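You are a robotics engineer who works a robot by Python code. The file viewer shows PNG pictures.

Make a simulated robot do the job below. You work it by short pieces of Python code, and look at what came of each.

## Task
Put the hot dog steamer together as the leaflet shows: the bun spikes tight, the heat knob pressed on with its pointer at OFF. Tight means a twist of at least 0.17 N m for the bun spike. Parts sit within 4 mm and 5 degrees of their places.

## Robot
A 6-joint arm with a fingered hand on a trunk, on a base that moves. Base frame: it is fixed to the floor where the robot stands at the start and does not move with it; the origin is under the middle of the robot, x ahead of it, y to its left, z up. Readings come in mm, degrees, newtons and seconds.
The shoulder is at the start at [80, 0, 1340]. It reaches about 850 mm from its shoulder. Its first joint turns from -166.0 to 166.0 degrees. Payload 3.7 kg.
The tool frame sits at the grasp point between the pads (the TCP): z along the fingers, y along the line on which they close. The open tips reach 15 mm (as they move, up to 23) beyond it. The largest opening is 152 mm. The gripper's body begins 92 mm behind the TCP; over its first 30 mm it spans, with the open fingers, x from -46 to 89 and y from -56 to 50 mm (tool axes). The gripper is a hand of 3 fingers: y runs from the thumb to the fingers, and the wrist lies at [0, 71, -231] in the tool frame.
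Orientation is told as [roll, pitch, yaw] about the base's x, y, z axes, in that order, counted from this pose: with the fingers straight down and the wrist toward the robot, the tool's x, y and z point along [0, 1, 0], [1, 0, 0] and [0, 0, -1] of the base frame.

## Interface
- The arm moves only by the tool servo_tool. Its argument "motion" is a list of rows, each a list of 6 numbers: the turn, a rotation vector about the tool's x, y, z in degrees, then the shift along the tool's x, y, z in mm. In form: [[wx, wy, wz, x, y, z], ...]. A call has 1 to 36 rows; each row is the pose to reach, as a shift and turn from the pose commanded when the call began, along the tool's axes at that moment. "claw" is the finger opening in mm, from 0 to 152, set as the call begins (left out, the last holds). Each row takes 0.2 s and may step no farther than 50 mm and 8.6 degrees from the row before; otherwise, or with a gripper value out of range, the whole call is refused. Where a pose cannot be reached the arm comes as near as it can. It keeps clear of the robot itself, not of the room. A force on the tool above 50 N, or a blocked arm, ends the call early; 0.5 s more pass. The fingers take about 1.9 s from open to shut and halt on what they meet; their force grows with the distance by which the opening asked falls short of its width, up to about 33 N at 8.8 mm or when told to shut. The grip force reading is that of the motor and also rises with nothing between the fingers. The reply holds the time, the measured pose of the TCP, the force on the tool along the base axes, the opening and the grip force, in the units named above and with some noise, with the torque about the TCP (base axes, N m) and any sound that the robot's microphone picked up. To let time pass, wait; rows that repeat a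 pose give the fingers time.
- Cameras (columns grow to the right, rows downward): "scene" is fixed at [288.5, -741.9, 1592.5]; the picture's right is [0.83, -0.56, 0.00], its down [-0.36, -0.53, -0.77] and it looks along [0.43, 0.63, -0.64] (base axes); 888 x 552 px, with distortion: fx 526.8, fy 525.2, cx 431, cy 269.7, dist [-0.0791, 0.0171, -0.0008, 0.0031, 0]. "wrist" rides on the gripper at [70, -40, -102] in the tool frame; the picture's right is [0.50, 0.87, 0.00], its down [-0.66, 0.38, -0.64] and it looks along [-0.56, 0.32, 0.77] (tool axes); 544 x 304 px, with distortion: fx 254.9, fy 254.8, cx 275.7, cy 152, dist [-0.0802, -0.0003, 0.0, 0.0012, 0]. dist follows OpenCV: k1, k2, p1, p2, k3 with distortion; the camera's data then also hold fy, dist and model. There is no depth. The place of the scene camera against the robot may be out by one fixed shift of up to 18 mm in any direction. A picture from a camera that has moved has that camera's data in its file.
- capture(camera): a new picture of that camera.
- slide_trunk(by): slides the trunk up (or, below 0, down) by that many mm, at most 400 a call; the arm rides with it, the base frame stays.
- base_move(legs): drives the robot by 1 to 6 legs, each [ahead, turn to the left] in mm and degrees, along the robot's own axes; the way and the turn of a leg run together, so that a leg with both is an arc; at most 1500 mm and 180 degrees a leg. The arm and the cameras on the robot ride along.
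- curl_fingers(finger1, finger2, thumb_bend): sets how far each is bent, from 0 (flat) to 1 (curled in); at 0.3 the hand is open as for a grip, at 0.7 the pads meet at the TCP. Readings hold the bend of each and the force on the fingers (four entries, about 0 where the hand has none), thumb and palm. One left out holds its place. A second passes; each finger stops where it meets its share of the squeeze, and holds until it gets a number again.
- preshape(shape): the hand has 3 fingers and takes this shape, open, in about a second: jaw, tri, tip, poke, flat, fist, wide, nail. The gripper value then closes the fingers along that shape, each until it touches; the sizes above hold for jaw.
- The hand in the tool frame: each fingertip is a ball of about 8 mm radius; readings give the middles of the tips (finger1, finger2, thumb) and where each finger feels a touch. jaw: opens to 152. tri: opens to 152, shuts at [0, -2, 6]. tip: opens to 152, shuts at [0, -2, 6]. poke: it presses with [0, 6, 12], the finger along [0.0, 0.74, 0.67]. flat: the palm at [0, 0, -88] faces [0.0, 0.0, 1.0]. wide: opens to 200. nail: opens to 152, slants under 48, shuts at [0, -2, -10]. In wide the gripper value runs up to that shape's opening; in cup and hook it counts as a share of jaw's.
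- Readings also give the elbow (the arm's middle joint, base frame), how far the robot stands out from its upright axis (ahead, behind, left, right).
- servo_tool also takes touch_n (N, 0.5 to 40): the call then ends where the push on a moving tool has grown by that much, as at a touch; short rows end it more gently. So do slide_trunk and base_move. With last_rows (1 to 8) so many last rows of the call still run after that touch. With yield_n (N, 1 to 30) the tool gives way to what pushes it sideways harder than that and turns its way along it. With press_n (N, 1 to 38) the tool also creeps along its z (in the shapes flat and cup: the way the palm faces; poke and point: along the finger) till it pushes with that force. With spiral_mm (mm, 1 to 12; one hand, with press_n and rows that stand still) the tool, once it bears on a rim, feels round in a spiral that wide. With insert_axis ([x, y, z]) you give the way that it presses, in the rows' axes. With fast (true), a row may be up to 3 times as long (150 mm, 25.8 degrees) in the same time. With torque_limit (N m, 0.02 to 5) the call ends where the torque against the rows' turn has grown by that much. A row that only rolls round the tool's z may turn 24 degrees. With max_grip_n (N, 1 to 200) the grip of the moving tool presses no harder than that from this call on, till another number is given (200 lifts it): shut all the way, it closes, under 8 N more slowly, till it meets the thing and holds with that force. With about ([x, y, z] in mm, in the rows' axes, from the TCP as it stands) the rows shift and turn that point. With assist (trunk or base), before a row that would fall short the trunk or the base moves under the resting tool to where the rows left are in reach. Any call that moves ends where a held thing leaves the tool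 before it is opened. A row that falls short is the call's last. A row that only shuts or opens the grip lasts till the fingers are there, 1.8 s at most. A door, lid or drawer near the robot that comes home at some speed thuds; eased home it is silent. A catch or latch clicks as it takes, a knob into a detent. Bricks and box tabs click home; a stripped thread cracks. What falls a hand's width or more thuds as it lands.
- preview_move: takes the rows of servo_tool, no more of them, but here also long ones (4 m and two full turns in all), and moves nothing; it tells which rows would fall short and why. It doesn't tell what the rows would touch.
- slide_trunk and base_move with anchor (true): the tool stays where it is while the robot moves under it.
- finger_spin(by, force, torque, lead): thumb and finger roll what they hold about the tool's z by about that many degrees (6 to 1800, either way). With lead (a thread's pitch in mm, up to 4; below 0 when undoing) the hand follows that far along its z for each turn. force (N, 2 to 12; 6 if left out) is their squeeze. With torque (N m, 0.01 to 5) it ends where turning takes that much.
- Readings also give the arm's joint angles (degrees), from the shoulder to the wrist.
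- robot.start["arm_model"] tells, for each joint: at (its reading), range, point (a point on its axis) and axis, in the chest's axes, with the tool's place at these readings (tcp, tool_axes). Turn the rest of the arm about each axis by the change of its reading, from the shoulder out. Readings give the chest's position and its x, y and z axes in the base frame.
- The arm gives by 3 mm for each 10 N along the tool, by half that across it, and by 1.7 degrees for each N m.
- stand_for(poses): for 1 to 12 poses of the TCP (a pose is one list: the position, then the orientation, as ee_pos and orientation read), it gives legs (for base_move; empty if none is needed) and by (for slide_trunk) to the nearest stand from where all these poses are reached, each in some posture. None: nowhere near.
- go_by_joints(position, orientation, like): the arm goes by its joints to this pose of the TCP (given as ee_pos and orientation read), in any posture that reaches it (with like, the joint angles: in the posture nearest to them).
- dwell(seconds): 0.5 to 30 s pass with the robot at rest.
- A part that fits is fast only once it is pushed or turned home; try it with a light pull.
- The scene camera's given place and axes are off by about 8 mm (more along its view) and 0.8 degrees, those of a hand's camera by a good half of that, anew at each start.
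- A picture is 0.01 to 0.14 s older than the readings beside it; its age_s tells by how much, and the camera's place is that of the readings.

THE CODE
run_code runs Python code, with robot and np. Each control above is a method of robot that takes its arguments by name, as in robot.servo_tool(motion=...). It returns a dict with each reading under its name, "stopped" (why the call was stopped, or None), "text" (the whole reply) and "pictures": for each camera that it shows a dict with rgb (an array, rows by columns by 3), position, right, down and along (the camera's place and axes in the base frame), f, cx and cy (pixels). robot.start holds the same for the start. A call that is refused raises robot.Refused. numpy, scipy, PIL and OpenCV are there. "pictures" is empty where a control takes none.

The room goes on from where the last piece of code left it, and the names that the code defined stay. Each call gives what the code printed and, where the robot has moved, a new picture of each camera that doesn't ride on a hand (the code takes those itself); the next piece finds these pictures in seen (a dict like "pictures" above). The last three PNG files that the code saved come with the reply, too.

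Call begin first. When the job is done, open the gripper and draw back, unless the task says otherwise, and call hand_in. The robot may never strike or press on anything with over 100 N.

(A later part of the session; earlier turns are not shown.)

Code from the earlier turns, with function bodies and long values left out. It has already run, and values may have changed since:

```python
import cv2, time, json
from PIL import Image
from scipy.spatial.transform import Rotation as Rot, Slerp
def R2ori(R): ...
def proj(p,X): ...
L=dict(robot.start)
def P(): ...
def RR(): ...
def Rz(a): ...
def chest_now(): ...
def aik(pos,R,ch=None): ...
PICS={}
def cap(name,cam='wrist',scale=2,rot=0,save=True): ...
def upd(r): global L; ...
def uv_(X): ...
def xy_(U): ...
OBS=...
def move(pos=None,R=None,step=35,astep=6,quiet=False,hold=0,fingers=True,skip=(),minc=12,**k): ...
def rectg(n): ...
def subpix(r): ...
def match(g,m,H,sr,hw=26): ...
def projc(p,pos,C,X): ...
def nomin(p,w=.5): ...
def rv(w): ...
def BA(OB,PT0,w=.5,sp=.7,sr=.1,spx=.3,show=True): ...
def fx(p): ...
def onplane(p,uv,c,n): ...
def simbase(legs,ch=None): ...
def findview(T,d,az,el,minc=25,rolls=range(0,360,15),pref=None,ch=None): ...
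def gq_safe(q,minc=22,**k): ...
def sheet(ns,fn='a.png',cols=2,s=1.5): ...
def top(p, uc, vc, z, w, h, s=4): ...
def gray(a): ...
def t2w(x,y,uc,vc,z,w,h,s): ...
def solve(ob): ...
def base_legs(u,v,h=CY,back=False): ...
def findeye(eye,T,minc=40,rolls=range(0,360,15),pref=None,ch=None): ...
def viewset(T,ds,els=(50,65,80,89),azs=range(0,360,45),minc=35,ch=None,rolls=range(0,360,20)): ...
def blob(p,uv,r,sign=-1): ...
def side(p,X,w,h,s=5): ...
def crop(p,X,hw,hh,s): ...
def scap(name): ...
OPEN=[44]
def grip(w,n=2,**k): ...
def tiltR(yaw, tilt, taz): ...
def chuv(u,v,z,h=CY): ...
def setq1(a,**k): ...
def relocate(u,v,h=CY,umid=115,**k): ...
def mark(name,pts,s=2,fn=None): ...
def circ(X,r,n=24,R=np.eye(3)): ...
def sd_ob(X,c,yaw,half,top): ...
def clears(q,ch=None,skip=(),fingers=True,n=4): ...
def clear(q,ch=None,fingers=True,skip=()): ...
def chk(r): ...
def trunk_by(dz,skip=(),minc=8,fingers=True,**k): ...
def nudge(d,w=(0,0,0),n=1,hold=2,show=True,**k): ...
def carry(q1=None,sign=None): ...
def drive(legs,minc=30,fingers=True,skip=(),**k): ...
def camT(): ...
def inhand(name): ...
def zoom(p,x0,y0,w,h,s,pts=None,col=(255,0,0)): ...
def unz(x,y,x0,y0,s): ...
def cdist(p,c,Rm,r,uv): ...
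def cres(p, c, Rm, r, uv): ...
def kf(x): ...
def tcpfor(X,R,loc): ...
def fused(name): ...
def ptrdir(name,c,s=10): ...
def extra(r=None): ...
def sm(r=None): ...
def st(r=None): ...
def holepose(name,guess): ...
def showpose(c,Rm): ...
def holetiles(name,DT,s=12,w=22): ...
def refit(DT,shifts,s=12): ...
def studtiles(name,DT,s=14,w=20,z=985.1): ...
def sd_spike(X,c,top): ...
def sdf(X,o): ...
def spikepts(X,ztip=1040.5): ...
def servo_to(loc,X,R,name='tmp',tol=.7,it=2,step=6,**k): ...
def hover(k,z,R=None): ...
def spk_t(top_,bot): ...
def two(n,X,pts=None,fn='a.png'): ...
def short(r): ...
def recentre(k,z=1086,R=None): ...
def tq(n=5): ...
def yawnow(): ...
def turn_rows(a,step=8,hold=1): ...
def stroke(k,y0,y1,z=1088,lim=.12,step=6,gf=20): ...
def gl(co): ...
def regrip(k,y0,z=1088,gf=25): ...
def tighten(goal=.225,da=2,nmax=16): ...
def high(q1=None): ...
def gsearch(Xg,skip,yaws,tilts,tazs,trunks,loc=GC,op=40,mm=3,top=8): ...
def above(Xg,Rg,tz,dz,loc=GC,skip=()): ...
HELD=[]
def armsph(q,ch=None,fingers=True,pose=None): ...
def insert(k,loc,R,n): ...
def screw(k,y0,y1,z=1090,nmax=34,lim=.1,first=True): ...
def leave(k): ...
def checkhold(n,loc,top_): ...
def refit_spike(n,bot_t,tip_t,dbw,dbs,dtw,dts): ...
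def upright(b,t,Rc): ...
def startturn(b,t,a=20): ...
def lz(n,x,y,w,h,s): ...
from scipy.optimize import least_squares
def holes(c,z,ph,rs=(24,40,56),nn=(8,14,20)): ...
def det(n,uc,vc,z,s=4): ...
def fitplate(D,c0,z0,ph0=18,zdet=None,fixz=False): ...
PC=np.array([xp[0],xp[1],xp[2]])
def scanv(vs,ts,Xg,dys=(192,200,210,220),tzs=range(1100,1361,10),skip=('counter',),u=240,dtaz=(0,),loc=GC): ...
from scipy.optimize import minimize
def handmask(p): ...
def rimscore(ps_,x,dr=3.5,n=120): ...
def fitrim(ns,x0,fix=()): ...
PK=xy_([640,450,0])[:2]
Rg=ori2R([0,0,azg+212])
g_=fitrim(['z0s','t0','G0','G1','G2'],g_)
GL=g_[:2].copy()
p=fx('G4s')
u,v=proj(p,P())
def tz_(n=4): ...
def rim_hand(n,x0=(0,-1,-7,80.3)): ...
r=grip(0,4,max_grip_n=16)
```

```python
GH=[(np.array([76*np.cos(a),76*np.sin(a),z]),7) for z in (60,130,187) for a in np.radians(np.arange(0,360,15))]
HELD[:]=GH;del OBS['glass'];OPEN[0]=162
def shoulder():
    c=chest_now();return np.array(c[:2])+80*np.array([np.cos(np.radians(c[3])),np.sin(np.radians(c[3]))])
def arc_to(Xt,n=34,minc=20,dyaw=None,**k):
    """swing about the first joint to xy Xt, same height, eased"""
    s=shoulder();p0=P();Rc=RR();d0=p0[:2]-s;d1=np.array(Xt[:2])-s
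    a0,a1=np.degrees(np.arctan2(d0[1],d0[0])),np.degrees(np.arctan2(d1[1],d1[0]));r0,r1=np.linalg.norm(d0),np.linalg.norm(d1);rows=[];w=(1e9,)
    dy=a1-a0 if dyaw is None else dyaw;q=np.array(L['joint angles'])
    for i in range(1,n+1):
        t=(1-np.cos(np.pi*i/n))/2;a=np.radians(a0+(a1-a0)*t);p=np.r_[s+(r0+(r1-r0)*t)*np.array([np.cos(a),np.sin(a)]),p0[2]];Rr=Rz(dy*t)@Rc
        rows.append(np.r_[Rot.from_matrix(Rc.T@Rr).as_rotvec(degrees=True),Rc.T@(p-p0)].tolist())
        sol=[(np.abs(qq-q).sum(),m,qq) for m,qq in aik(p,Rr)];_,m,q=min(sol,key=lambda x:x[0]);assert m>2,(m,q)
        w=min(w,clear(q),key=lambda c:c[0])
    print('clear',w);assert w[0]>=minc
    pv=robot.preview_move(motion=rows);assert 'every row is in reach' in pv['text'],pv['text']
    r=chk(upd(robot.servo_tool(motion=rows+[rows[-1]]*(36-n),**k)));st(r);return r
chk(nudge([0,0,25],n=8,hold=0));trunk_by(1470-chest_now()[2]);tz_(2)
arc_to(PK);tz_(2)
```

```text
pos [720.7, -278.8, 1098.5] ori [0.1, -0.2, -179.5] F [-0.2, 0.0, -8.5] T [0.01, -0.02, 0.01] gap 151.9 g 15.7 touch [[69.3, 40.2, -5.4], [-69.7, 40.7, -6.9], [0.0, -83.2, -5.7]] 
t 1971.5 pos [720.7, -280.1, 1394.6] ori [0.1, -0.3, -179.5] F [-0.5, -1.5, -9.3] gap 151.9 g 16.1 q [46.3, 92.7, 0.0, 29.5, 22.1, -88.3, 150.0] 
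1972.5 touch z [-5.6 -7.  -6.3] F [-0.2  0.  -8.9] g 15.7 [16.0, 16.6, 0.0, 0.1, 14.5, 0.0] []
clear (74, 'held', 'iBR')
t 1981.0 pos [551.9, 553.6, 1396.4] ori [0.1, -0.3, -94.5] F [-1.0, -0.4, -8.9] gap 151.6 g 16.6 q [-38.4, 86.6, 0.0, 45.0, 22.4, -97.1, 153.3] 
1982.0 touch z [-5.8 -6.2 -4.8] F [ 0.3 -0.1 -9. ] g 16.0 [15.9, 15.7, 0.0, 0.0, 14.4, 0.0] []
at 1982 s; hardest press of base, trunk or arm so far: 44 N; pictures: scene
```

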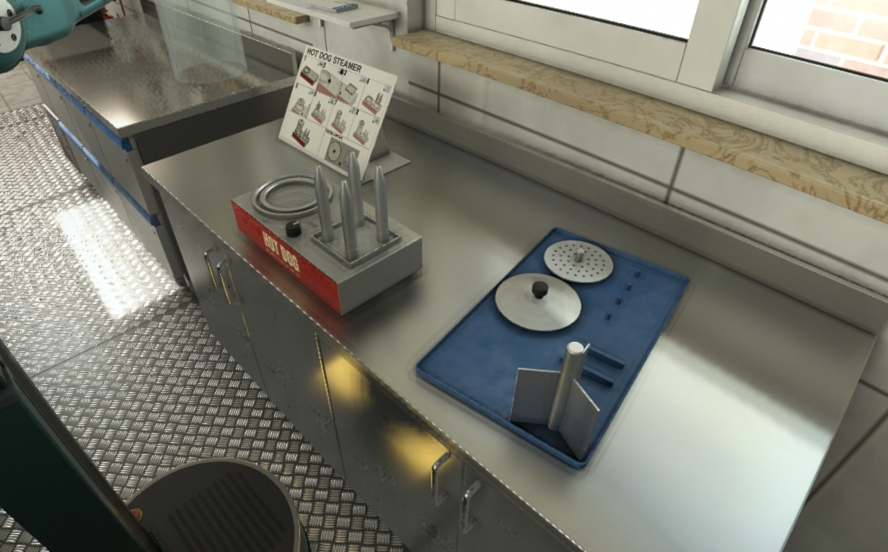

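```python
trunk_by(-300);tz_(2);cap('G9',save=False);print(clears(L['joint angles']))
mark('G9',circ(np.r_[PK,870],82,36),2,'a.png')
```

```text
t 1986.2 pos [551.2, 555.4, 1097.0] ori [0.1, -0.3, -94.5] F [0.1, 0.0, -7.8] gap 160.1 g 16.3 q [-38.4, 86.3, 0.0, 45.2, 22.4, -97.0, 153.2] 
1987.3 touch z [-4.8 -5.9 -4.5] F [ 0.   0.1 -8.9] g 15.5 [16.7, 15.0, 0.1, 0.0, 14.7, 0.1] []
[(30, 'held', 'counter'), (60, 'held', 'steamer'), (61, 'held', 'ring'), (162, 'held', 'leaf1')]
at 1987 s; hardest press of base, trunk or arm so far: 44 N; pictures: scene, a.png
```

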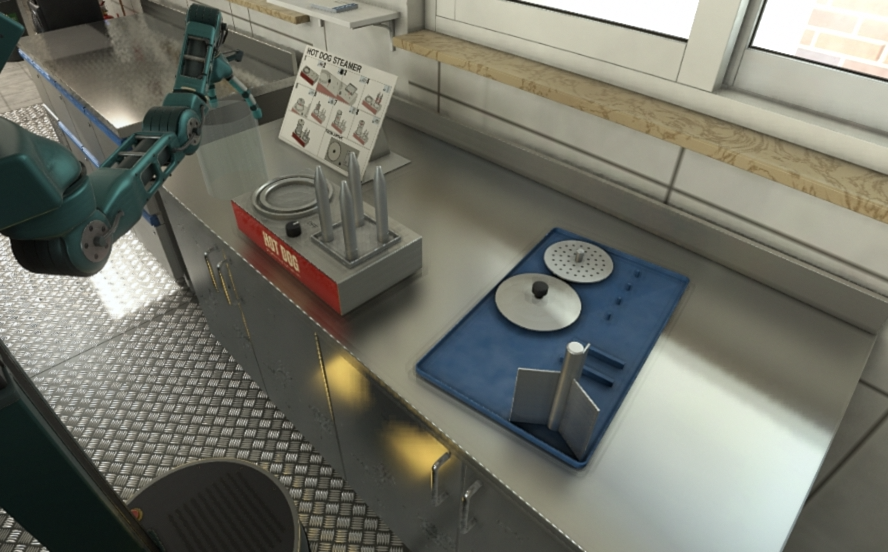

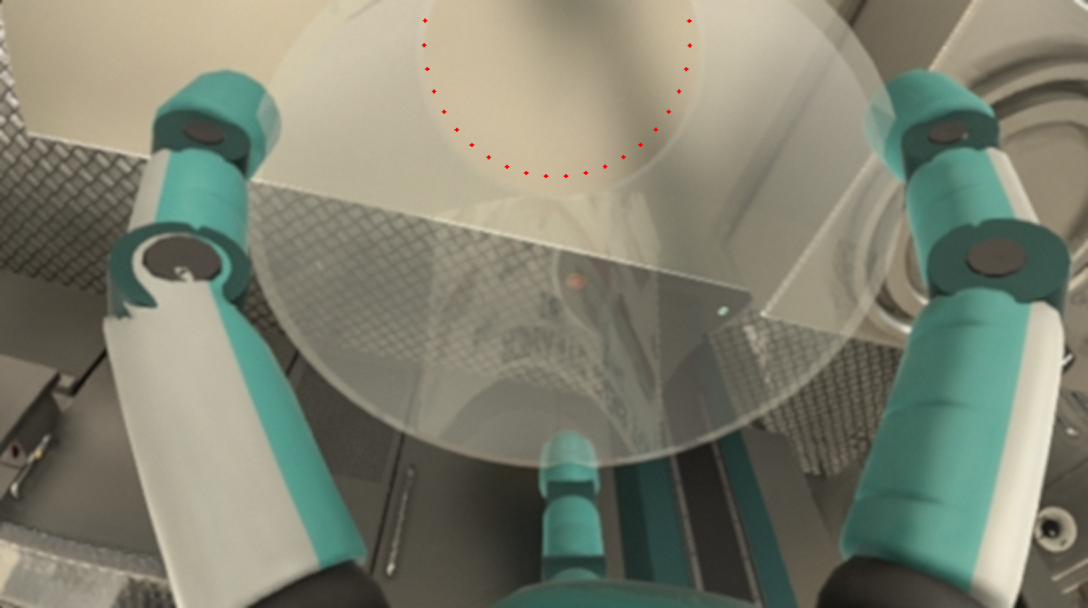

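```python
def setdown(maxd,w,thr=3,rest=-1.0,step=1.0):
    n=int(min(34,np.ceil(maxd/step)));r=nudge([0,0,-maxd],n=n,hold=2,touch_n=thr)
    for i in range(8):
        r=upd(robot.dwell(seconds=.5));fz=r.get('mean force',r['wrist_force'])[2];print('  z',P()[2],'F',r.get('mean force'))
        if fz>rest: return True
        nudge([0,0,-max(.5,min(1.5,-fz*.25))],hold=1,show=False)
    return False
nudge([0,0,-22],n=8,hold=1)
ok=setdown(16,8.7)
if ok:
    r=grip(200,8);sm(r);HELD[:]=[]
    cap('G10',save=False);trunk_by(60);upd(robot.dwell(seconds=.5));cap('G11',save=False);scap('G11s')
    g2=fitrim(['G10','G11','G11s'],[PK[0],PK[1],1070,80.3],fix=(3,));GL2=g2[:2].copy();OBS['glass']=('c',GL2,83,1072)
    mark('G11',circ(g2[:3],80.3,48),2,'a.png')
```

```text
pos [552.1, 553.9, 1074.2] ori [0.0, -0.3, -94.5] F [0.1, -0.6, -8.8] T [0.01, 0.0, -0.01] gap 156.0 g 15.9 touch [[69.3, 39.9, -5.5], [-70.4, 40.8, -6.1], [0.9, -83.2, -4.7]] 
pos [550.2, 554.9, 1063.7] ori [0.1, -0.2, -94.4] F [-0.4, 0.3, -6.7] T [0.1, -0.02, -0.01] gap 156.0 g 16.2 touch [[70.1, 39.9, -5.4], [-69.9, 41.1, -6.1], [1.5, -83.1, -5.4]] ["stopped in row 13: the force on the tool changed by as much as was asked; the commanded pose now lies on the row's line, as far along as the tool got"]
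  z 1063.8 F [0.31, -0.18, -6.75]
  z 1064.8 F [0.14, -0.26, -4.97]
  z 1064.4 F [0.19, -0.93, -3.53]
  z 1064.5 F [1.7, 0.1, -0.14]
pos [552.4, 555.0, 1065.5] ori [0.1, 0.1, -94.6] F [-0.03, 0.01, -0.63] T [0.0, -0.03, 0.04] gap 198.9 g 0.0 touch None 
t 2003.7 pos [551.7, 555.2, 1122.5] ori [0.1, 0.1, -94.5] F [-0.8, -0.7, 0.4] gap 198.9 g 0.1 q [-38.3, 80.6, 0.0, 50.5, 22.7, -96.3, 153.1] 
[ 551.5  555.6 1071.    80.3] 738
at 2004 s; hardest press of base, trunk or arm so far: 44 N; pictures: scene, a.png
```

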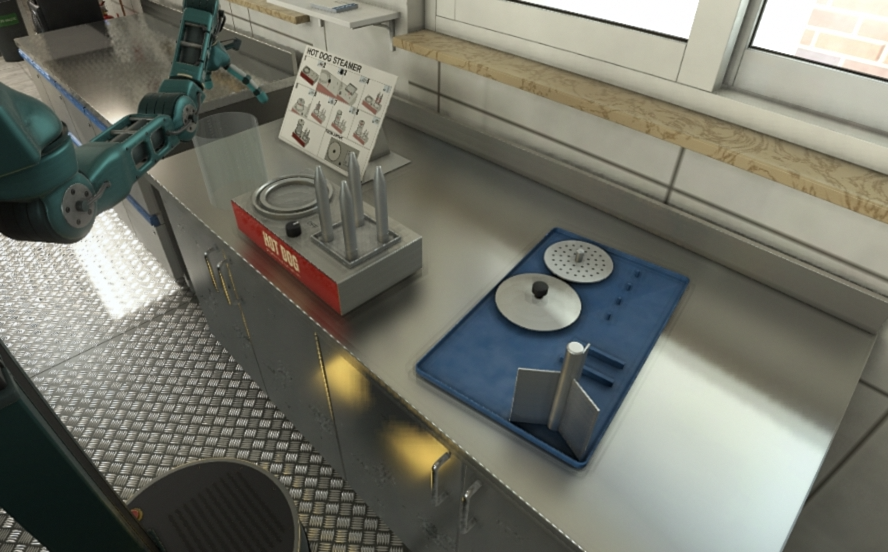

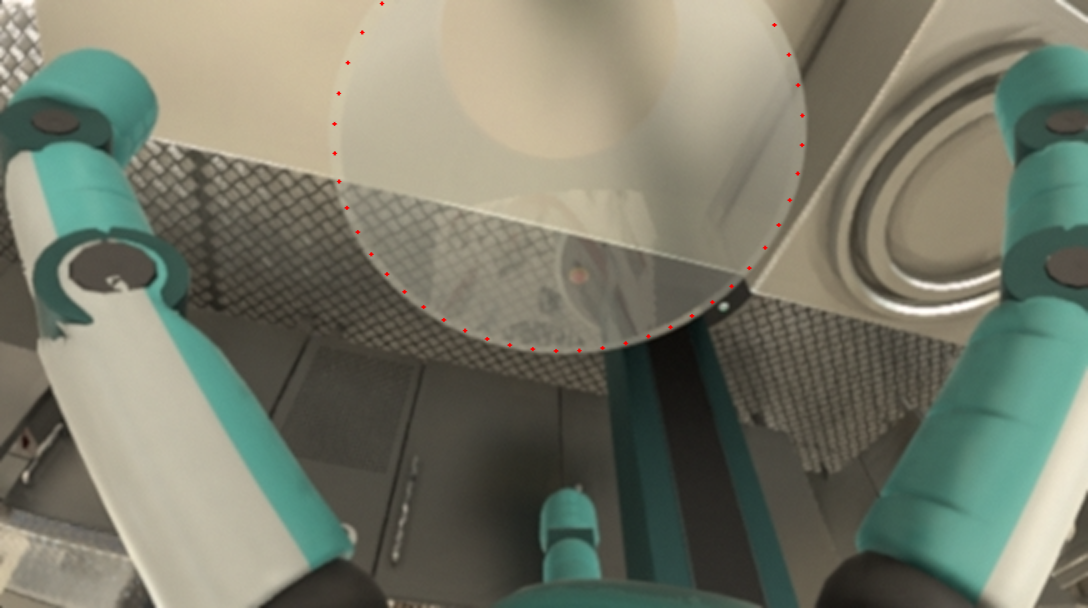

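```python
trunk_by(1473-chest_now()[2]);upd(robot.preshape(shape='tip'));grip(34,8,max_grip_n=8);high();setq1(-35)
relocate(239,-372);upd(robot.dwell(seconds=1));print(uv_(chest_now()[:3]),chest_now()[3])
Xg=np.r_[PC[:2],900]
res=gsearch(Xg,('counter',),range(196,217,3),[6,7,8,9,10],[185,192],range(1100,1221,20),op=34,mm=8,top=0)
cand=sorted([r for r in res if r[1]<=-20],key=lambda r:(r[0],-r[5]))
for t_ in (6,7,8,9,10):
    for r in [r for r in cand if r[0]==t_][:2]: print(r)
```

```text
t 2007.3 pos [552.0, 555.0, 1365.9] ori [0.1, 0.1, -94.5] F [-0.2, 0.7, -0.7] gap 198.9 g 0.1 q [-38.3, 80.9, 0.0, 50.0, 22.7, -96.2, 153.0] 
t 2013.6 pos [530.1, 523.5, 1300.5] ori [0.0, 0.0, -97.2] F [-0.7, -0.8, 0.0] gap 34.8 g 0.2 q [-38.3, 65.2, 0.0, 73.1, 21.4, -102.4, 157.6] 
t 2014.5 pos [556.8, 504.2, 1300.6] ori [-0.1, -0.1, -100.6] F [-0.7, -0.2, -0.4] gap 34.9 g 0.1 q [-35.1, 65.4, 0.0, 72.7, 21.3, -102.3, 157.7] 
   base [ 111.4 -373.8 1470.6] 9.8 clear (150, 'tip', 'iBR') gap 34.9 0.1
   base [ 239.7 -374.8 1469.4] 9.8 clear (150, 'tip', 'iBL') gap 34.9 0.1
[ 240.9 -373.5 1471. ] 9.823100741617457
(6, -58, 1160, 205, 192, np.float64(11.5), [(58, 'finger', 'lid'), (80, 'cam', 'wall')], array([  0.,  80.,   0.,  16.,  13., -52., 160.]))
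(6, -58, 1160, 205, 185, np.float64(11.3), [(58, 'finger', 'lid'), (80, 'cam', 'wall')], array([ -0.,  80.,   0.,  16.,  12., -52., 161.]))
(7, -53, 1120, 214, 185, np.float64(18.9), [(53, 'finger', 'lid'), (73, 'cam', 'wall')], array([  1.,  82.,   0.,  21.,  18., -60., 151.]))
(7, -53, 1120, 214, 192, np.float64(18.9), [(53, 'finger', 'lid'), (73, 'cam', 'wall')], array([  1.,  82.,   0.,  21.,  19., -60., 151.]))
(8, -52, 1180, 214, 185, np.float64(22.6), [(52, 'finger', 'lid'), (75, 'cam', 'wall')], array([  1.,  74.,   0.,  25.,  19., -55., 149.]))
(8, -52, 1180, 214, 192, np.float64(22.5), [(52, 'finger', 'lid'), (75, 'cam', 'wall')], array([  1.,  74.,   0.,  24.,  20., -55., 149.]))
(9, -52, 1200, 214, 192, np.float64(24.0), [(52, 'finger', 'lid'), (78, 'cam', 'wall')], array([  1.,  71.,   0.,  27.,  20., -54., 148.]))
(9, -52, 1200, 214, 185, np.float64(23.5), [(52, 'finger', 'lid'), (78, 'cam', 'wall')], array([  1.,  71.,   0.,  27.,  19., -54., 148.]))
(10, -52, 1220, 214, 192, np.float64(25.2), [(52, 'finger', 'lid'), (80, 'cam', 'wall')], array([  1.,  68.,   0.,  28.,  21., -51., 147.]))
(10, -52, 1220, 214, 185, np.float64(24.6), [(52, 'finger', 'lid'), (80, 'cam', 'wall')], array([  1.,  68.,   0.,  28.,  20., -51., 147.]))
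at 2027 s; hardest press of base, trunk or arm so far: 44 N; pictures: scene
```

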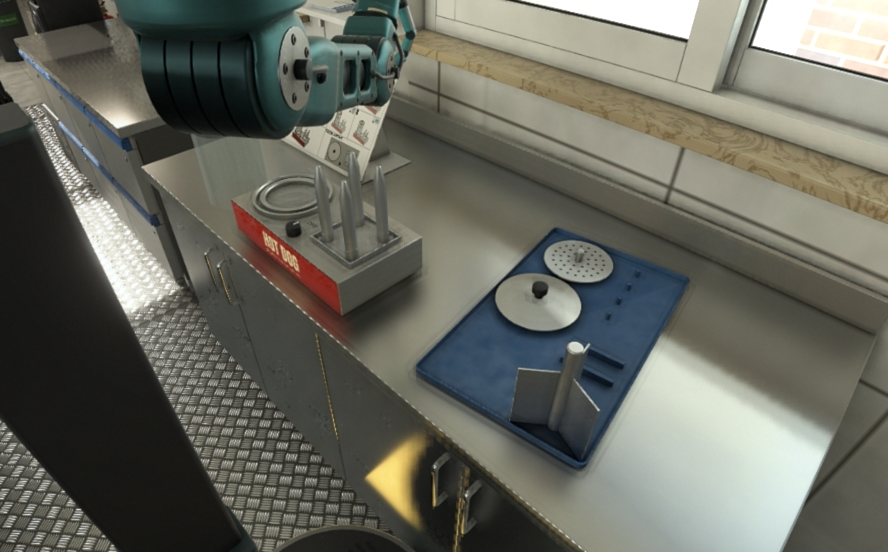

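```python
Rg=tiltR(212,7.5,190);GP=np.array([.2,1.2,6])
above(Xg,Rg,1150,60,loc=GP)
servo_to(GP,Xg+[0,0,45],Rg,'P0',tol=.6);st();print(clears(L['joint angles']))
def platepts(C,ph=18.1,R=np.eye(3)):
    H=holes([0,0],0,[ph]*3,(23.4,39.6,55.7));pts=np.vstack([H,circ([0,0,0],76.3,40),circ([0,0,27.8],5,8),circ([0,0,0],8,8)]);return np.array(C)+pts@R.T
mark('P0',platepts(PC),2.5,'a.png')
```

```text
t 2029.1 pos [953.5, -183.3, 1301.3] ori [0.1, 0.1, -137.4] F [0.0, -0.7, -0.4] gap 34.9 g 0.1 q [0.8, 65.5, 0.0, 72.5, 21.3, -102.1, 157.6] 
t 2031.8 pos [1064.9, -174.8, 1226.0] ori [2.8, 6.9, -147.6] F [-0.2, -0.7, 1.0] gap 34.9 g 0.0 q [0.8, 76.2, 0.0, 26.8, 17.3, -59.1, 152.9] 
t 2035.3 pos [1063.3, -175.2, 967.1] ori [2.8, 6.9, -147.6] F [-0.4, -0.5, -0.5] gap 34.9 g 0.1 q [0.7, 76.4, 0.0, 25.8, 17.4, -58.3, 152.6] 
t 2037.1 pos [1066.1, -174.5, 951.5] ori [2.8, 6.9, -148.1] F [0.0, -0.5, -0.3] gap 34.9 g 0.1 q [0.6, 76.5, 0.0, 22.3, 17.6, -54.8, 152.1] 
[(63, 'tip', 'counter'), (75, 'cam', 'wall'), (82, 'tip', 'lid'), (128, 'finger', 'lidk')]
at 2037 s; hardest press of base, trunk or arm so far: 44 N; pictures: scene, a.png
```

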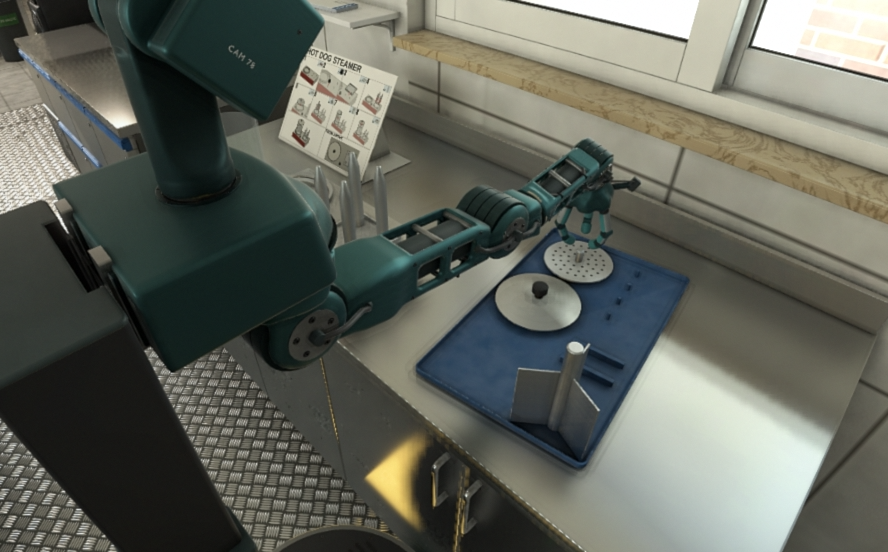

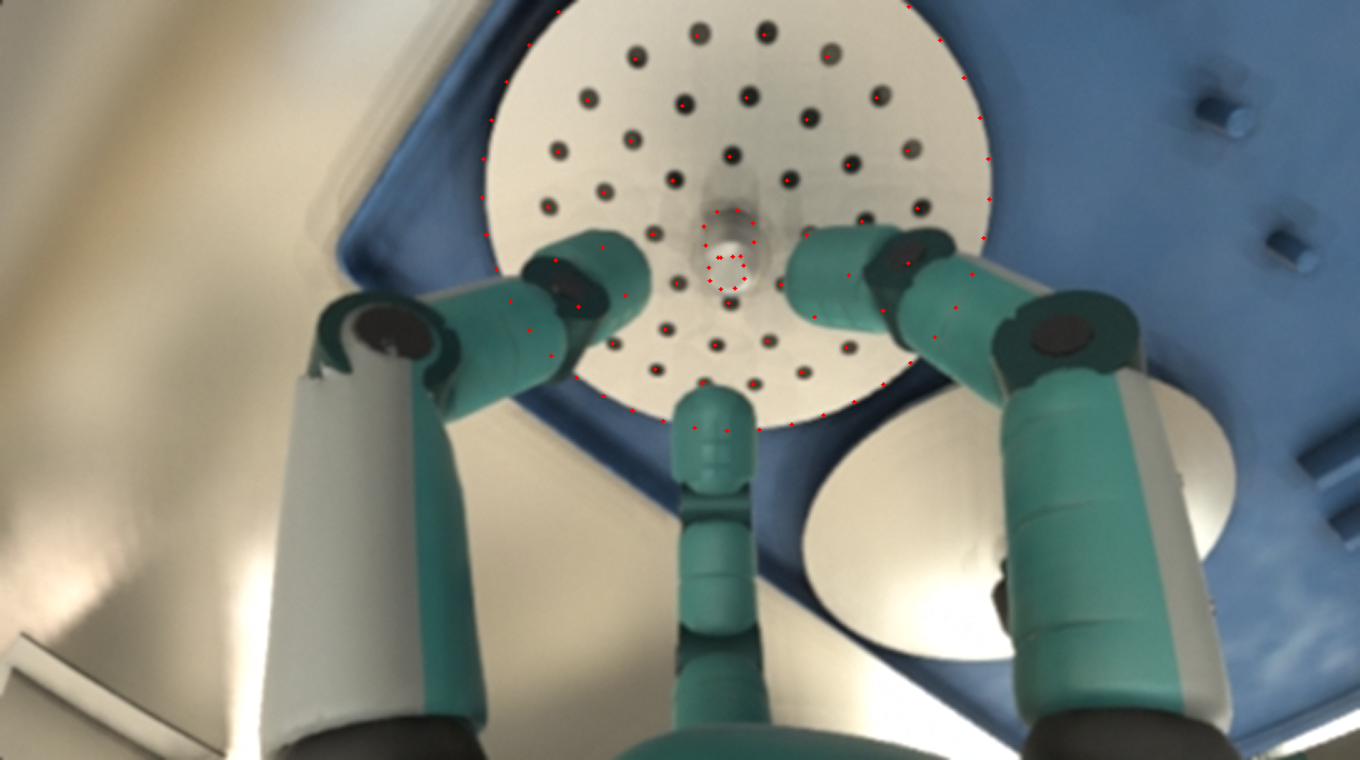

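```python
r=upd(robot.slide_trunk(by=-45.,touch_n=3));st(r)
servo_to(GP,Xg+[.3,-.3,0],Rg,'P1',tol=.7,touch_n=4);st()
pf,Rf=fused('P1');print('grip pt',pf+Rf@GP)
r=grip(0,5,max_grip_n=7);sm(r);r=grip(0,4,max_grip_n=11);sm(r);print(r['finger forces']);cap('P2',save=False)
nudge([0,0,7],n=7,hold=3);tz_();cap('P3',save=False)
sheet(['P1','P2','P3'],'a.png')
```

```text
t 2040.5 pos [1066.2, -174.4, 905.7] ori [2.9, 7.0, -147.6] F [-0.2, 0.1, 0.5] gap 34.9 g 0.0 q [0.7, 76.5, 0.0, 22.3, 18.1, -54.9, 151.3] 
t 2042.1 pos [1066.8, -174.9, 904.6] ori [2.9, 7.0, -147.6] F [0.0, 0.2, 0.8] gap 34.9 g 0.1 q [0.8, 76.0, 0.0, 23.5, 18.0, -55.6, 151.5] 
grip pt [1065.7 -176.   898.8]
pos [1067.2, -176.1, 904.0] ori [2.8, 7.0, -147.6] F [-0.24, 0.35, -0.1] T [0.02, 0.0, 0.02] gap 12.2 g 6.4 touch [[6.7, 5.2, 5.8], [-6.0, 5.3, 6.6], [0.4, -7.3, 5.0]] 
pos [1067.4, -176.4, 903.8] ori [2.9, 6.8, -147.5] F [-0.39, 0.95, 0.02] T [-0.05, 0.02, -0.05] gap 12.6 g 11.1 touch [[7.4, 5.0, 5.7], [-6.7, 5.1, 6.2], [-0.3, -7.1, 5.3]] 
[9.0, 9.9, 0.0, 0.0, 9.7, 0.0]
pos [1067.3, -175.4, 912.1] ori [2.9, 6.9, -147.5] F [0.17, 0.21, -1.62] T [0.01, -0.03, 0.0] gap 12.5 g 11.5 touch [[6.8, 4.2, 6.1], [-8.2, 4.8, 5.5], [-0.5, -6.7, 5.0]] 
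2049.3 touch z [5.  6.1 4.8] F [ 0.1  0.1 -1.7] g 11.0 [9.8, 9.7, 0.0, 0.0, 9.6, 0.1] []
at 2049 s; hardest press of base, trunk or arm so far: 44 N; pictures: scene, a.png
```

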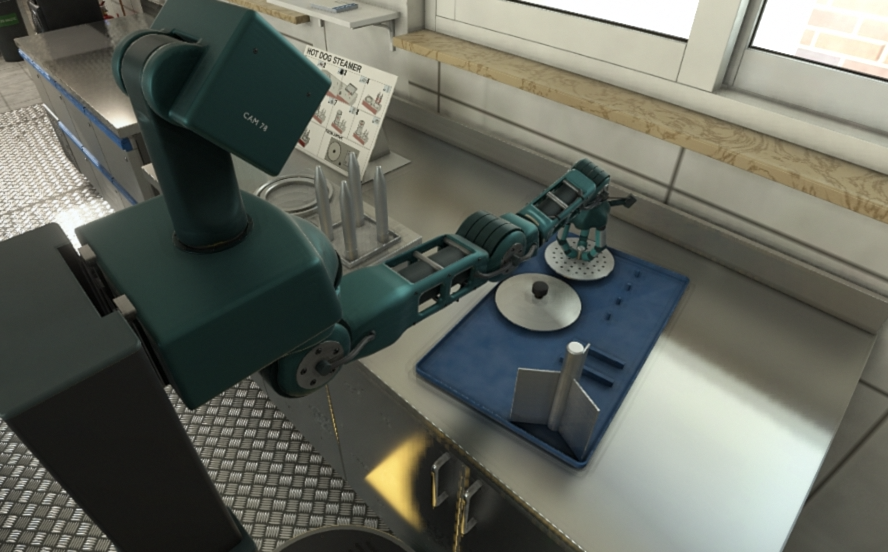

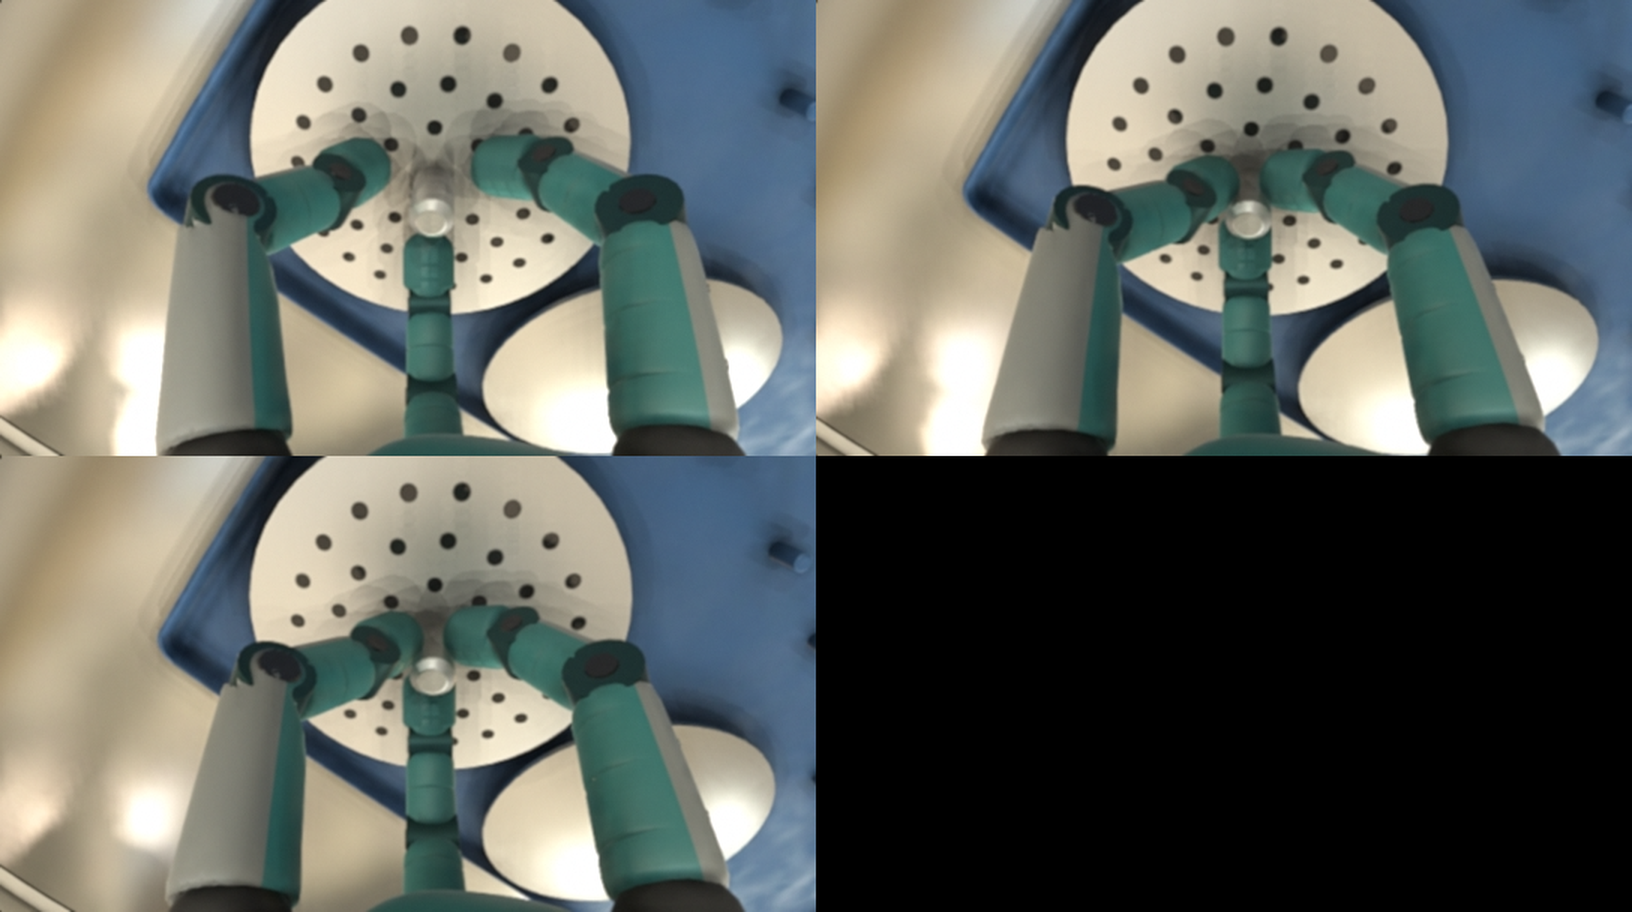

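```python
def plate_hand(n,C0,R0_,ph=18.1):
    p_=inhand(n);H=holes([0,0],0,[ph]*3,(23.4,39.6,55.7));m=handmask(p_);g=gray(p_['rgb']);C,Rm=np.array(C0,float),R0_
    for it in range(3):
        uv=proj(p_,C+H@Rm.T);P3=[];P2=[]
        for h_,w in zip(H,uv):
            x,y=np.round(w).astype(int)
            if not(6<x<537 and 6<y<297) or m[y-2:y+3,x-2:x+3].any(): continue
            dist=np.linalg.norm(C+Rm@h_-p_['position']);b=blob(p_,w,3.2*255/dist+2.2)
            if b is None or np.linalg.norm(b-w)>5: continue
            if g[int(round(b[1])),int(round(b[0]))]>.7*np.percentile(g[y-6:y+7,x-6:x+7],80): continue
            P3.append(h_);P2.append(b)
        P3,P2=np.array(P3),np.array(P2)
        f=lambda x:(proj(p_,x[:3]+P3@(Rot.from_rotvec(x[3:]).as_matrix()@Rm).T)-P2).ravel()
        s=least_squares(f,np.r_[C,0,0,0],loss='soft_l1',f_scale=.4);C=s.x[:3];Rm=Rot.from_rotvec(s.x[3:]).as_matrix()@Rm
    print(n,len(P3),'rms',round(np.sqrt(np.mean(s.fun**2)),2),'C',np.round(C,1),'normal',np.round(Rm[:,2]*57.3,1));return C,Rm
pf,Rf=fused('P1');Cp,Rp=plate_hand('P1',Rf.T@(PC-pf),Rf.T);Cp,Rp=plate_hand('P3',Cp,Rp)
HELD[:]=[(Cp+Rp@np.array([70*np.cos(a),70*np.sin(a),-5]),8) for a in np.radians(np.arange(0,360,20))];OPEN[0]=20
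trunk_by(40);trunk_by(1473-chest_now()[2]);high();cap('P4',save=False);Cp,Rp=plate_hand('P4',Cp,Rp)
setq1(-35);relocate(20,150);cap('P5',save=False);Cp,Rp=plate_hand('P5',Cp,Rp);tz_(2)
```

```text
P1 24 rms 0.11 C [-0.5  3.  19.3] normal [  2.8  -6.9 -56.8]
P3 25 rms 0.55 C [-0.3  3.2 18.5] normal [  2.1  -6.2 -56.9]
t 2050.5 pos [1067.0, -175.6, 951.2] ori [2.8, 6.9, -147.7] F [0.1, -0.3, -2.7] gap 12.5 g 10.9 q [0.8, 76.9, 0.0, 22.9, 18.0, -56.0, 151.6] 
t 2054.4 pos [1067.1, -175.4, 1220.1] ori [2.9, 7.1, -147.5] F [-0.2, -0.2, -2.0] gap 12.5 g 10.9 q [0.8, 77.0, 0.0, 23.6, 17.8, -56.6, 151.8] 
t 2057.1 pos [952.7, -181.6, 1300.5] ori [-0.1, 0.2, -137.2] F [-0.3, -0.7, -2.1] gap 12.4 g 11.5 q [0.9, 65.3, 0.0, 72.8, 21.8, -102.2, 157.7] 
P4 22 rms 0.12 C [-0.2  3.  18.6] normal [  1.9  -5.6 -57. ]
t 2058.9 pos [768.9, 129.1, 1301.1] ori [-0.1, 0.1, -101.1] F [-0.1, 0.1, -1.6] gap 12.4 g 11.2 q [-35.0, 65.5, 0.0, 72.5, 21.7, -102.1, 157.6] 
   base [ 114.1 -372.4 1470.1] 9.8 clear (130, 'held', 'iBL') gap 12.4 11.0
   base [  19.2  146.5 1469.9] 10.1 clear (126, 'held', 'iBR') gap 12.2 10.8
P5 23 rms 0.12 C [-0.1  2.1 18.6] normal [  2.8  -5.2 -57. ]
2072.4 touch z [5.8 5.8 5.1] F [-0.  -0.2 -1.7] g 11.0 [10.1, 8.0, 0.0, 0.1, 9.1, 0.0] []
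at 2072 s; hardest press of base, trunk or arm so far: 44 N; pictures: scene
```

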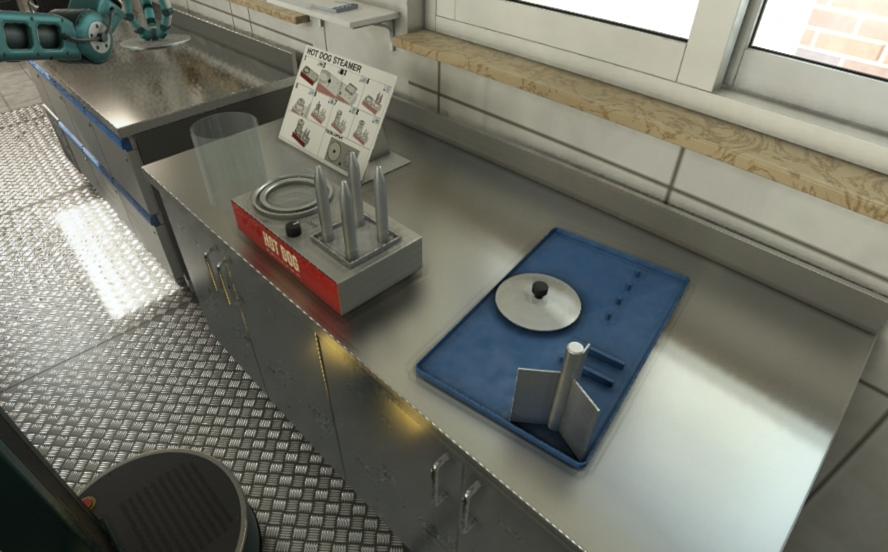

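```python
RC=np.array([610.7,299.8]);c=chest_now()
def Rlevel(Rp,spin):  # tool orientation that makes the plate level, turned by spin from its tray pose
    return Rz(spin)@Rp.T
for spin in (0,20,40,60,70,81.4):
    Rr=Rlevel(Rp,spin);o=[]
    for z in (1150,981):
        o.append([(round(m),np.round(q).tolist(),clears(q,c,('ring','steamer'),n=2)) for m,q in aik(tcpfor(np.r_[RC,z],Rr,Cp),Rr,c) if q[6]>0 and q[3]>8][:1])
    print(spin,np.round(R2ori(Rr)),o)
```

```text
0 [   3.    5. -149.] [[(7, [-2.0, 41.0, 0.0, 92.0, 11.0, -89.0, 165.0], [(119, 'held', 'iFL'), (120, 'held', 'iBL')])], [(14, [-2.0, 31.0, 0.0, 73.0, 13.0, -60.0, 158.0], [(55, 'held', 'shaft'), (91, 'held', 'studs')])]]
20 [   3.    5. -129.] [[(22, [1.0, 43.0, 0.0, 88.0, 27.0, -93.0, 148.0], [(119, 'held', 'iBL'), (119, 'held', 'iFL')])], [(38, [1.0, 33.0, 0.0, 69.0, 29.0, -67.0, 134.0], [(55, 'held', 'shaft'), (91, 'held', 'studs')])]]
40 [   3.    5. -109.] [[(16, [4.0, 47.0, 0.0, 81.0, 39.0, -99.0, 131.0], [(119, 'held', 'iBL'), (119, 'held', 'iFL')])], [(39, [4.0, 38.0, 0.0, 60.0, 40.0, -76.0, 112.0], [(54, 'held', 'shaft'), (90, 'held', 'studs')])]]
60 [  3.   5. -89.] [[(8, [5.0, 52.0, 0.0, 70.0, 48.0, -107.0, 113.0], [(118, 'held', 'iFL'), (119, 'held', 'iBL')])], [(30, [5.0, 46.0, 0.0, 44.0, 45.0, -85.0, 91.0], [(54, 'held', 'shaft'), (80, 'fore', 'iFL')])]]
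70 [  3.   5. -79.] [[(4, [5.0, 55.0, 0.0, 63.0, 50.0, -111.0, 104.0], [(117, 'held', 'iBL'), (117, 'held', 'iFL')])], [(27, [5.0, 52.0, 0.0, 31.0, 45.0, -88.0, 79.0], [(53, 'held', 'shaft'), (79, 'fore', 'iFL')])]]
81.4 [  3.   5. -67.] [[(-1, [5.0, 59.0, 0.0, 54.0, 50.0, -116.0, 93.0], [(118, 'held', 'iFL'), (119, 'held', 'iBL')])], []]
at 2072 s; hardest press of base, trunk or arm so far: 44 N; pictures: none, as the robot has not moved
```

```python
setq1(3)
Rr=Rlevel(Rp,45)
chk(move(tcpfor(np.r_[RC,1150],Rr,Cp),Rr,step=12,astep=3,quiet=True))
chk(move(tcpfor(np.r_[RC,1015],Rr,Cp),Rr,step=12,astep=3,hold=3,quiet=True))
cap('P6',save=False);Cp,Rp=plate_hand('P6',Cp,Rp);Rr=Rlevel(Rp,45)
servo_to(Cp,np.r_[RC,1000],Rr,'P7',tol=.5,it=3);scap('P7s');st()
pf,Rf=fused('P7');Cw=pf+Rf@Cp;print(Cw,(Rf@Rp)[:,2]*57.3)
pts=np.vstack([circ(Cw,76.3,40),circ(np.r_[RC,977.5],94,48)])
mark('P7',pts,2,'a.png');p=fx('P7s');u,v=proj(p,Cw);Image.fromarray(np.vstack([zoom(p,int(u-60),int(v-25),120,65,8,pts),zoom(p,int(u-60),int(v-25),120,65,8)])).save('b.png')
```

```text
t 2074.3 pos [647.0, 275.3, 1302.0] ori [-0.2, 0.1, -139.1] F [0.1, -0.5, -2.3] gap 12.3 g 11.0 q [3.0, 65.6, 0.0, 72.3, 21.8, -102.1, 157.7] 
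P6 23 rms 0.11 C [ 0.1  2.  18.6] normal [  1.5  -5.1 -57.1]
t 2084.4 pos [612.3, 300.5, 1019.2] ori [1.4, 4.8, -104.1] F [-0.5, -0.2, -1.7] gap 12.6 g 10.8 q [4.1, 41.0, 0.0, 58.3, 41.5, -81.9, 110.1] 
[ 612.   300.4 1000.6] [ 0.2  0.3 57.3]
at 2084 s; hardest press of base, trunk or arm so far: 44 N; pictures: scene, a.png, b.png
```

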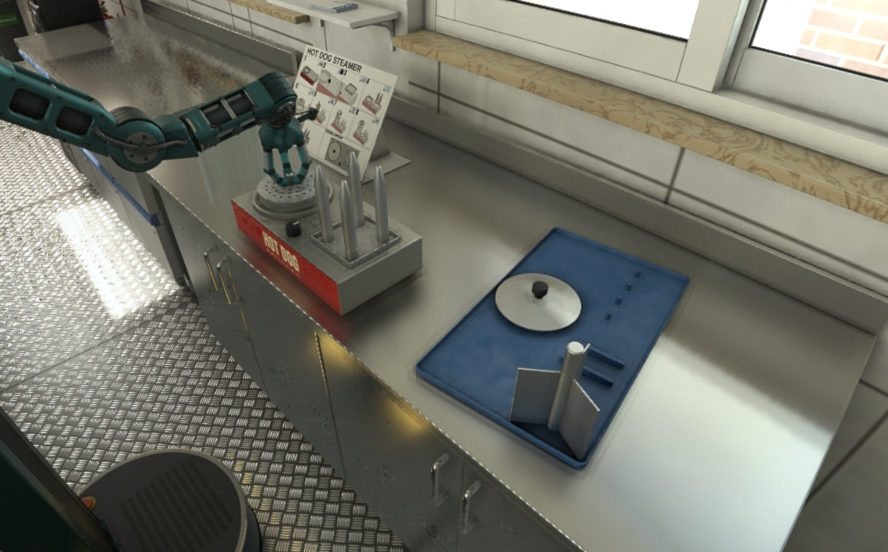

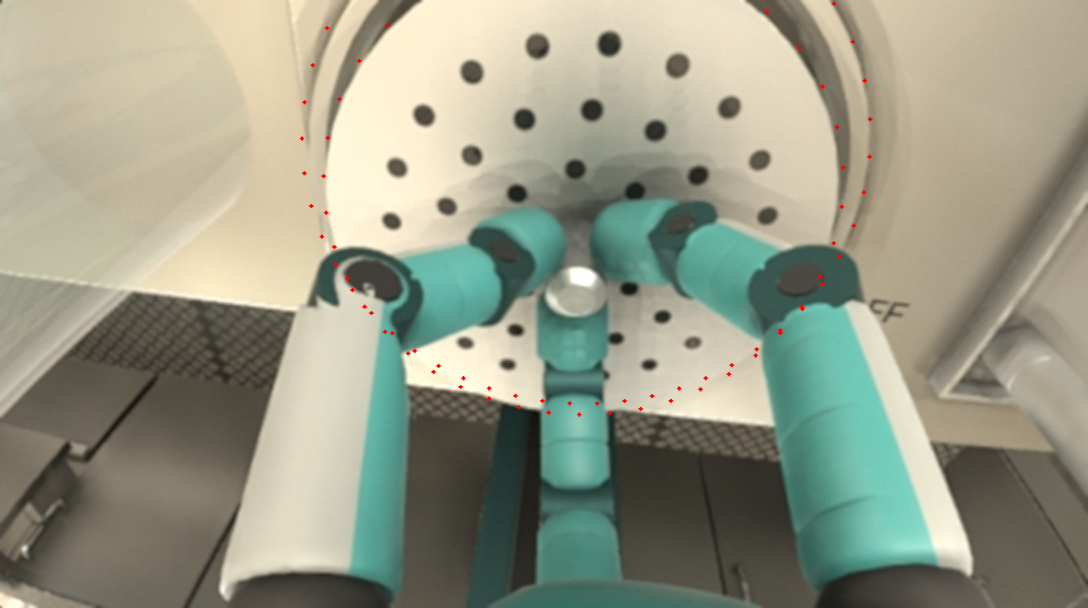

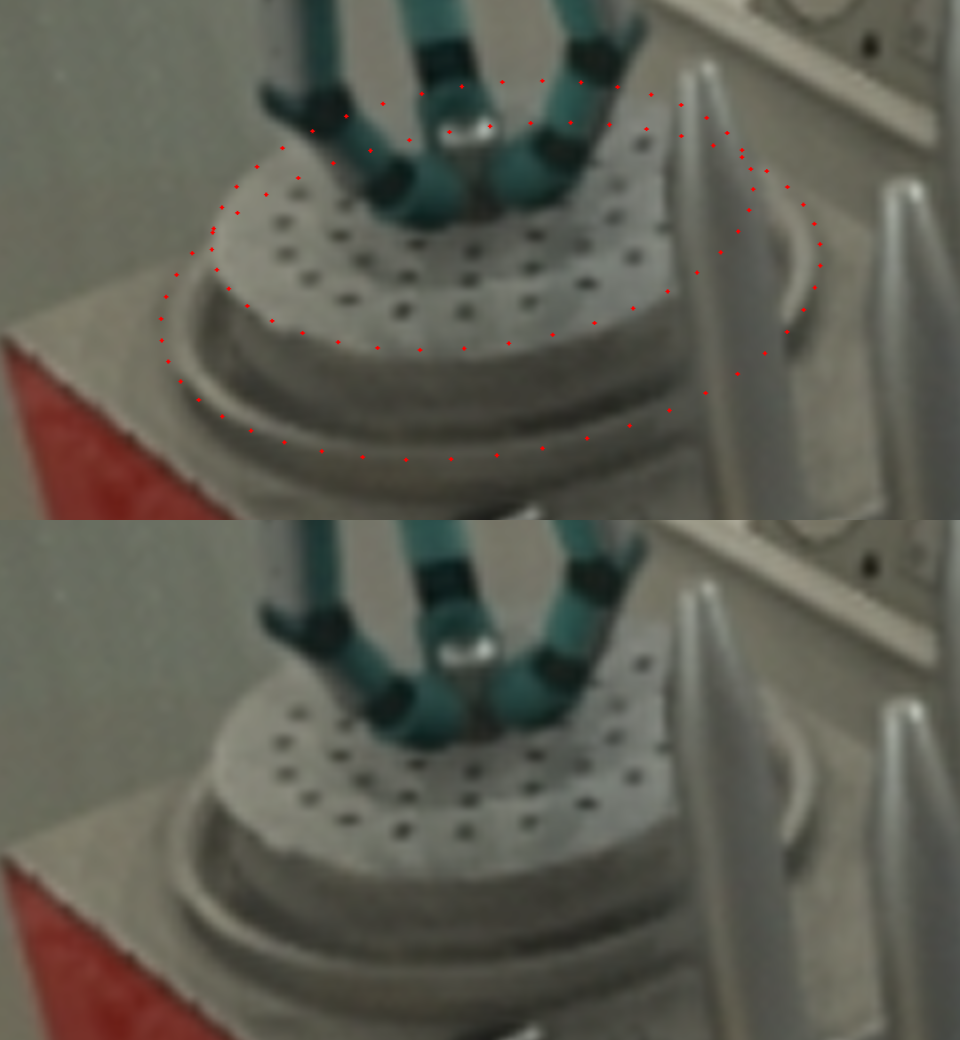

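```python
nudge([-1,-.5,0],hold=1,show=False)
r=nudge([0,0,-26],n=20,hold=2,touch_n=3)
axd=(RR().T@np.array([0,0,-1.])).tolist()
r=upd(robot.servo_tool(motion=[[0]*6]*8,press_n=3,insert_axis=axd));sm(r)
cap('P8',save=False);scap('P8s');C8,R8=plate_hand('P8',Cp,Rp);pf,Rf=fused('P8');Cw=pf+Rf@C8;print(Cw,(Rf@R8)[:,2]*57.3)
pts=np.vstack([circ(Cw,76.3,40),circ(np.r_[RC,977.5],94,48)])
mark('P8',pts,2,'a.png');p=fx('P8s');u,v=proj(p,Cw);Image.fromarray(np.vstack([zoom(p,int(u-60),int(v-25),120,65,8,pts),zoom(p,int(u-60),int(v-25),120,65,8)])).save('b.png')
```

```text
pos [609.7, 301.1, 999.6] ori [1.4, 4.8, -104.1] F [0.3, -0.1, -2.1] T [-0.02, -0.05, -0.01] gap 12.3 g 11.0 touch [[7.1, 5.3, 4.3], [-6.9, 5.4, 6.7], [-0.3, -7.2, 5.0]] ["stopped in row 17: the force on the tool changed by as much as was asked; the commanded pose now lies on the row's line, as far along as the tool got"]
pos [609.5, 300.8, 999.1] ori [1.4, 4.8, -104.1] F [0.03, -0.14, 1.19] T [0.0, -0.04, -0.01] gap 13.3 g 10.7 touch [[6.4, 4.9, 5.3], [-6.8, 4.9, 5.8], [-0.1, -6.3, 5.2]] 
P8 23 rms 0.11 C [ 0.   1.9 18.1] normal [  1.4  -4.8 -57.1]
[609.8 300.3 980.6] [-0.  -0.1 57.3]
at 2091 s; hardest press of base, trunk or arm so far: 44 N; pictures: scene, a.png, b.png
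```

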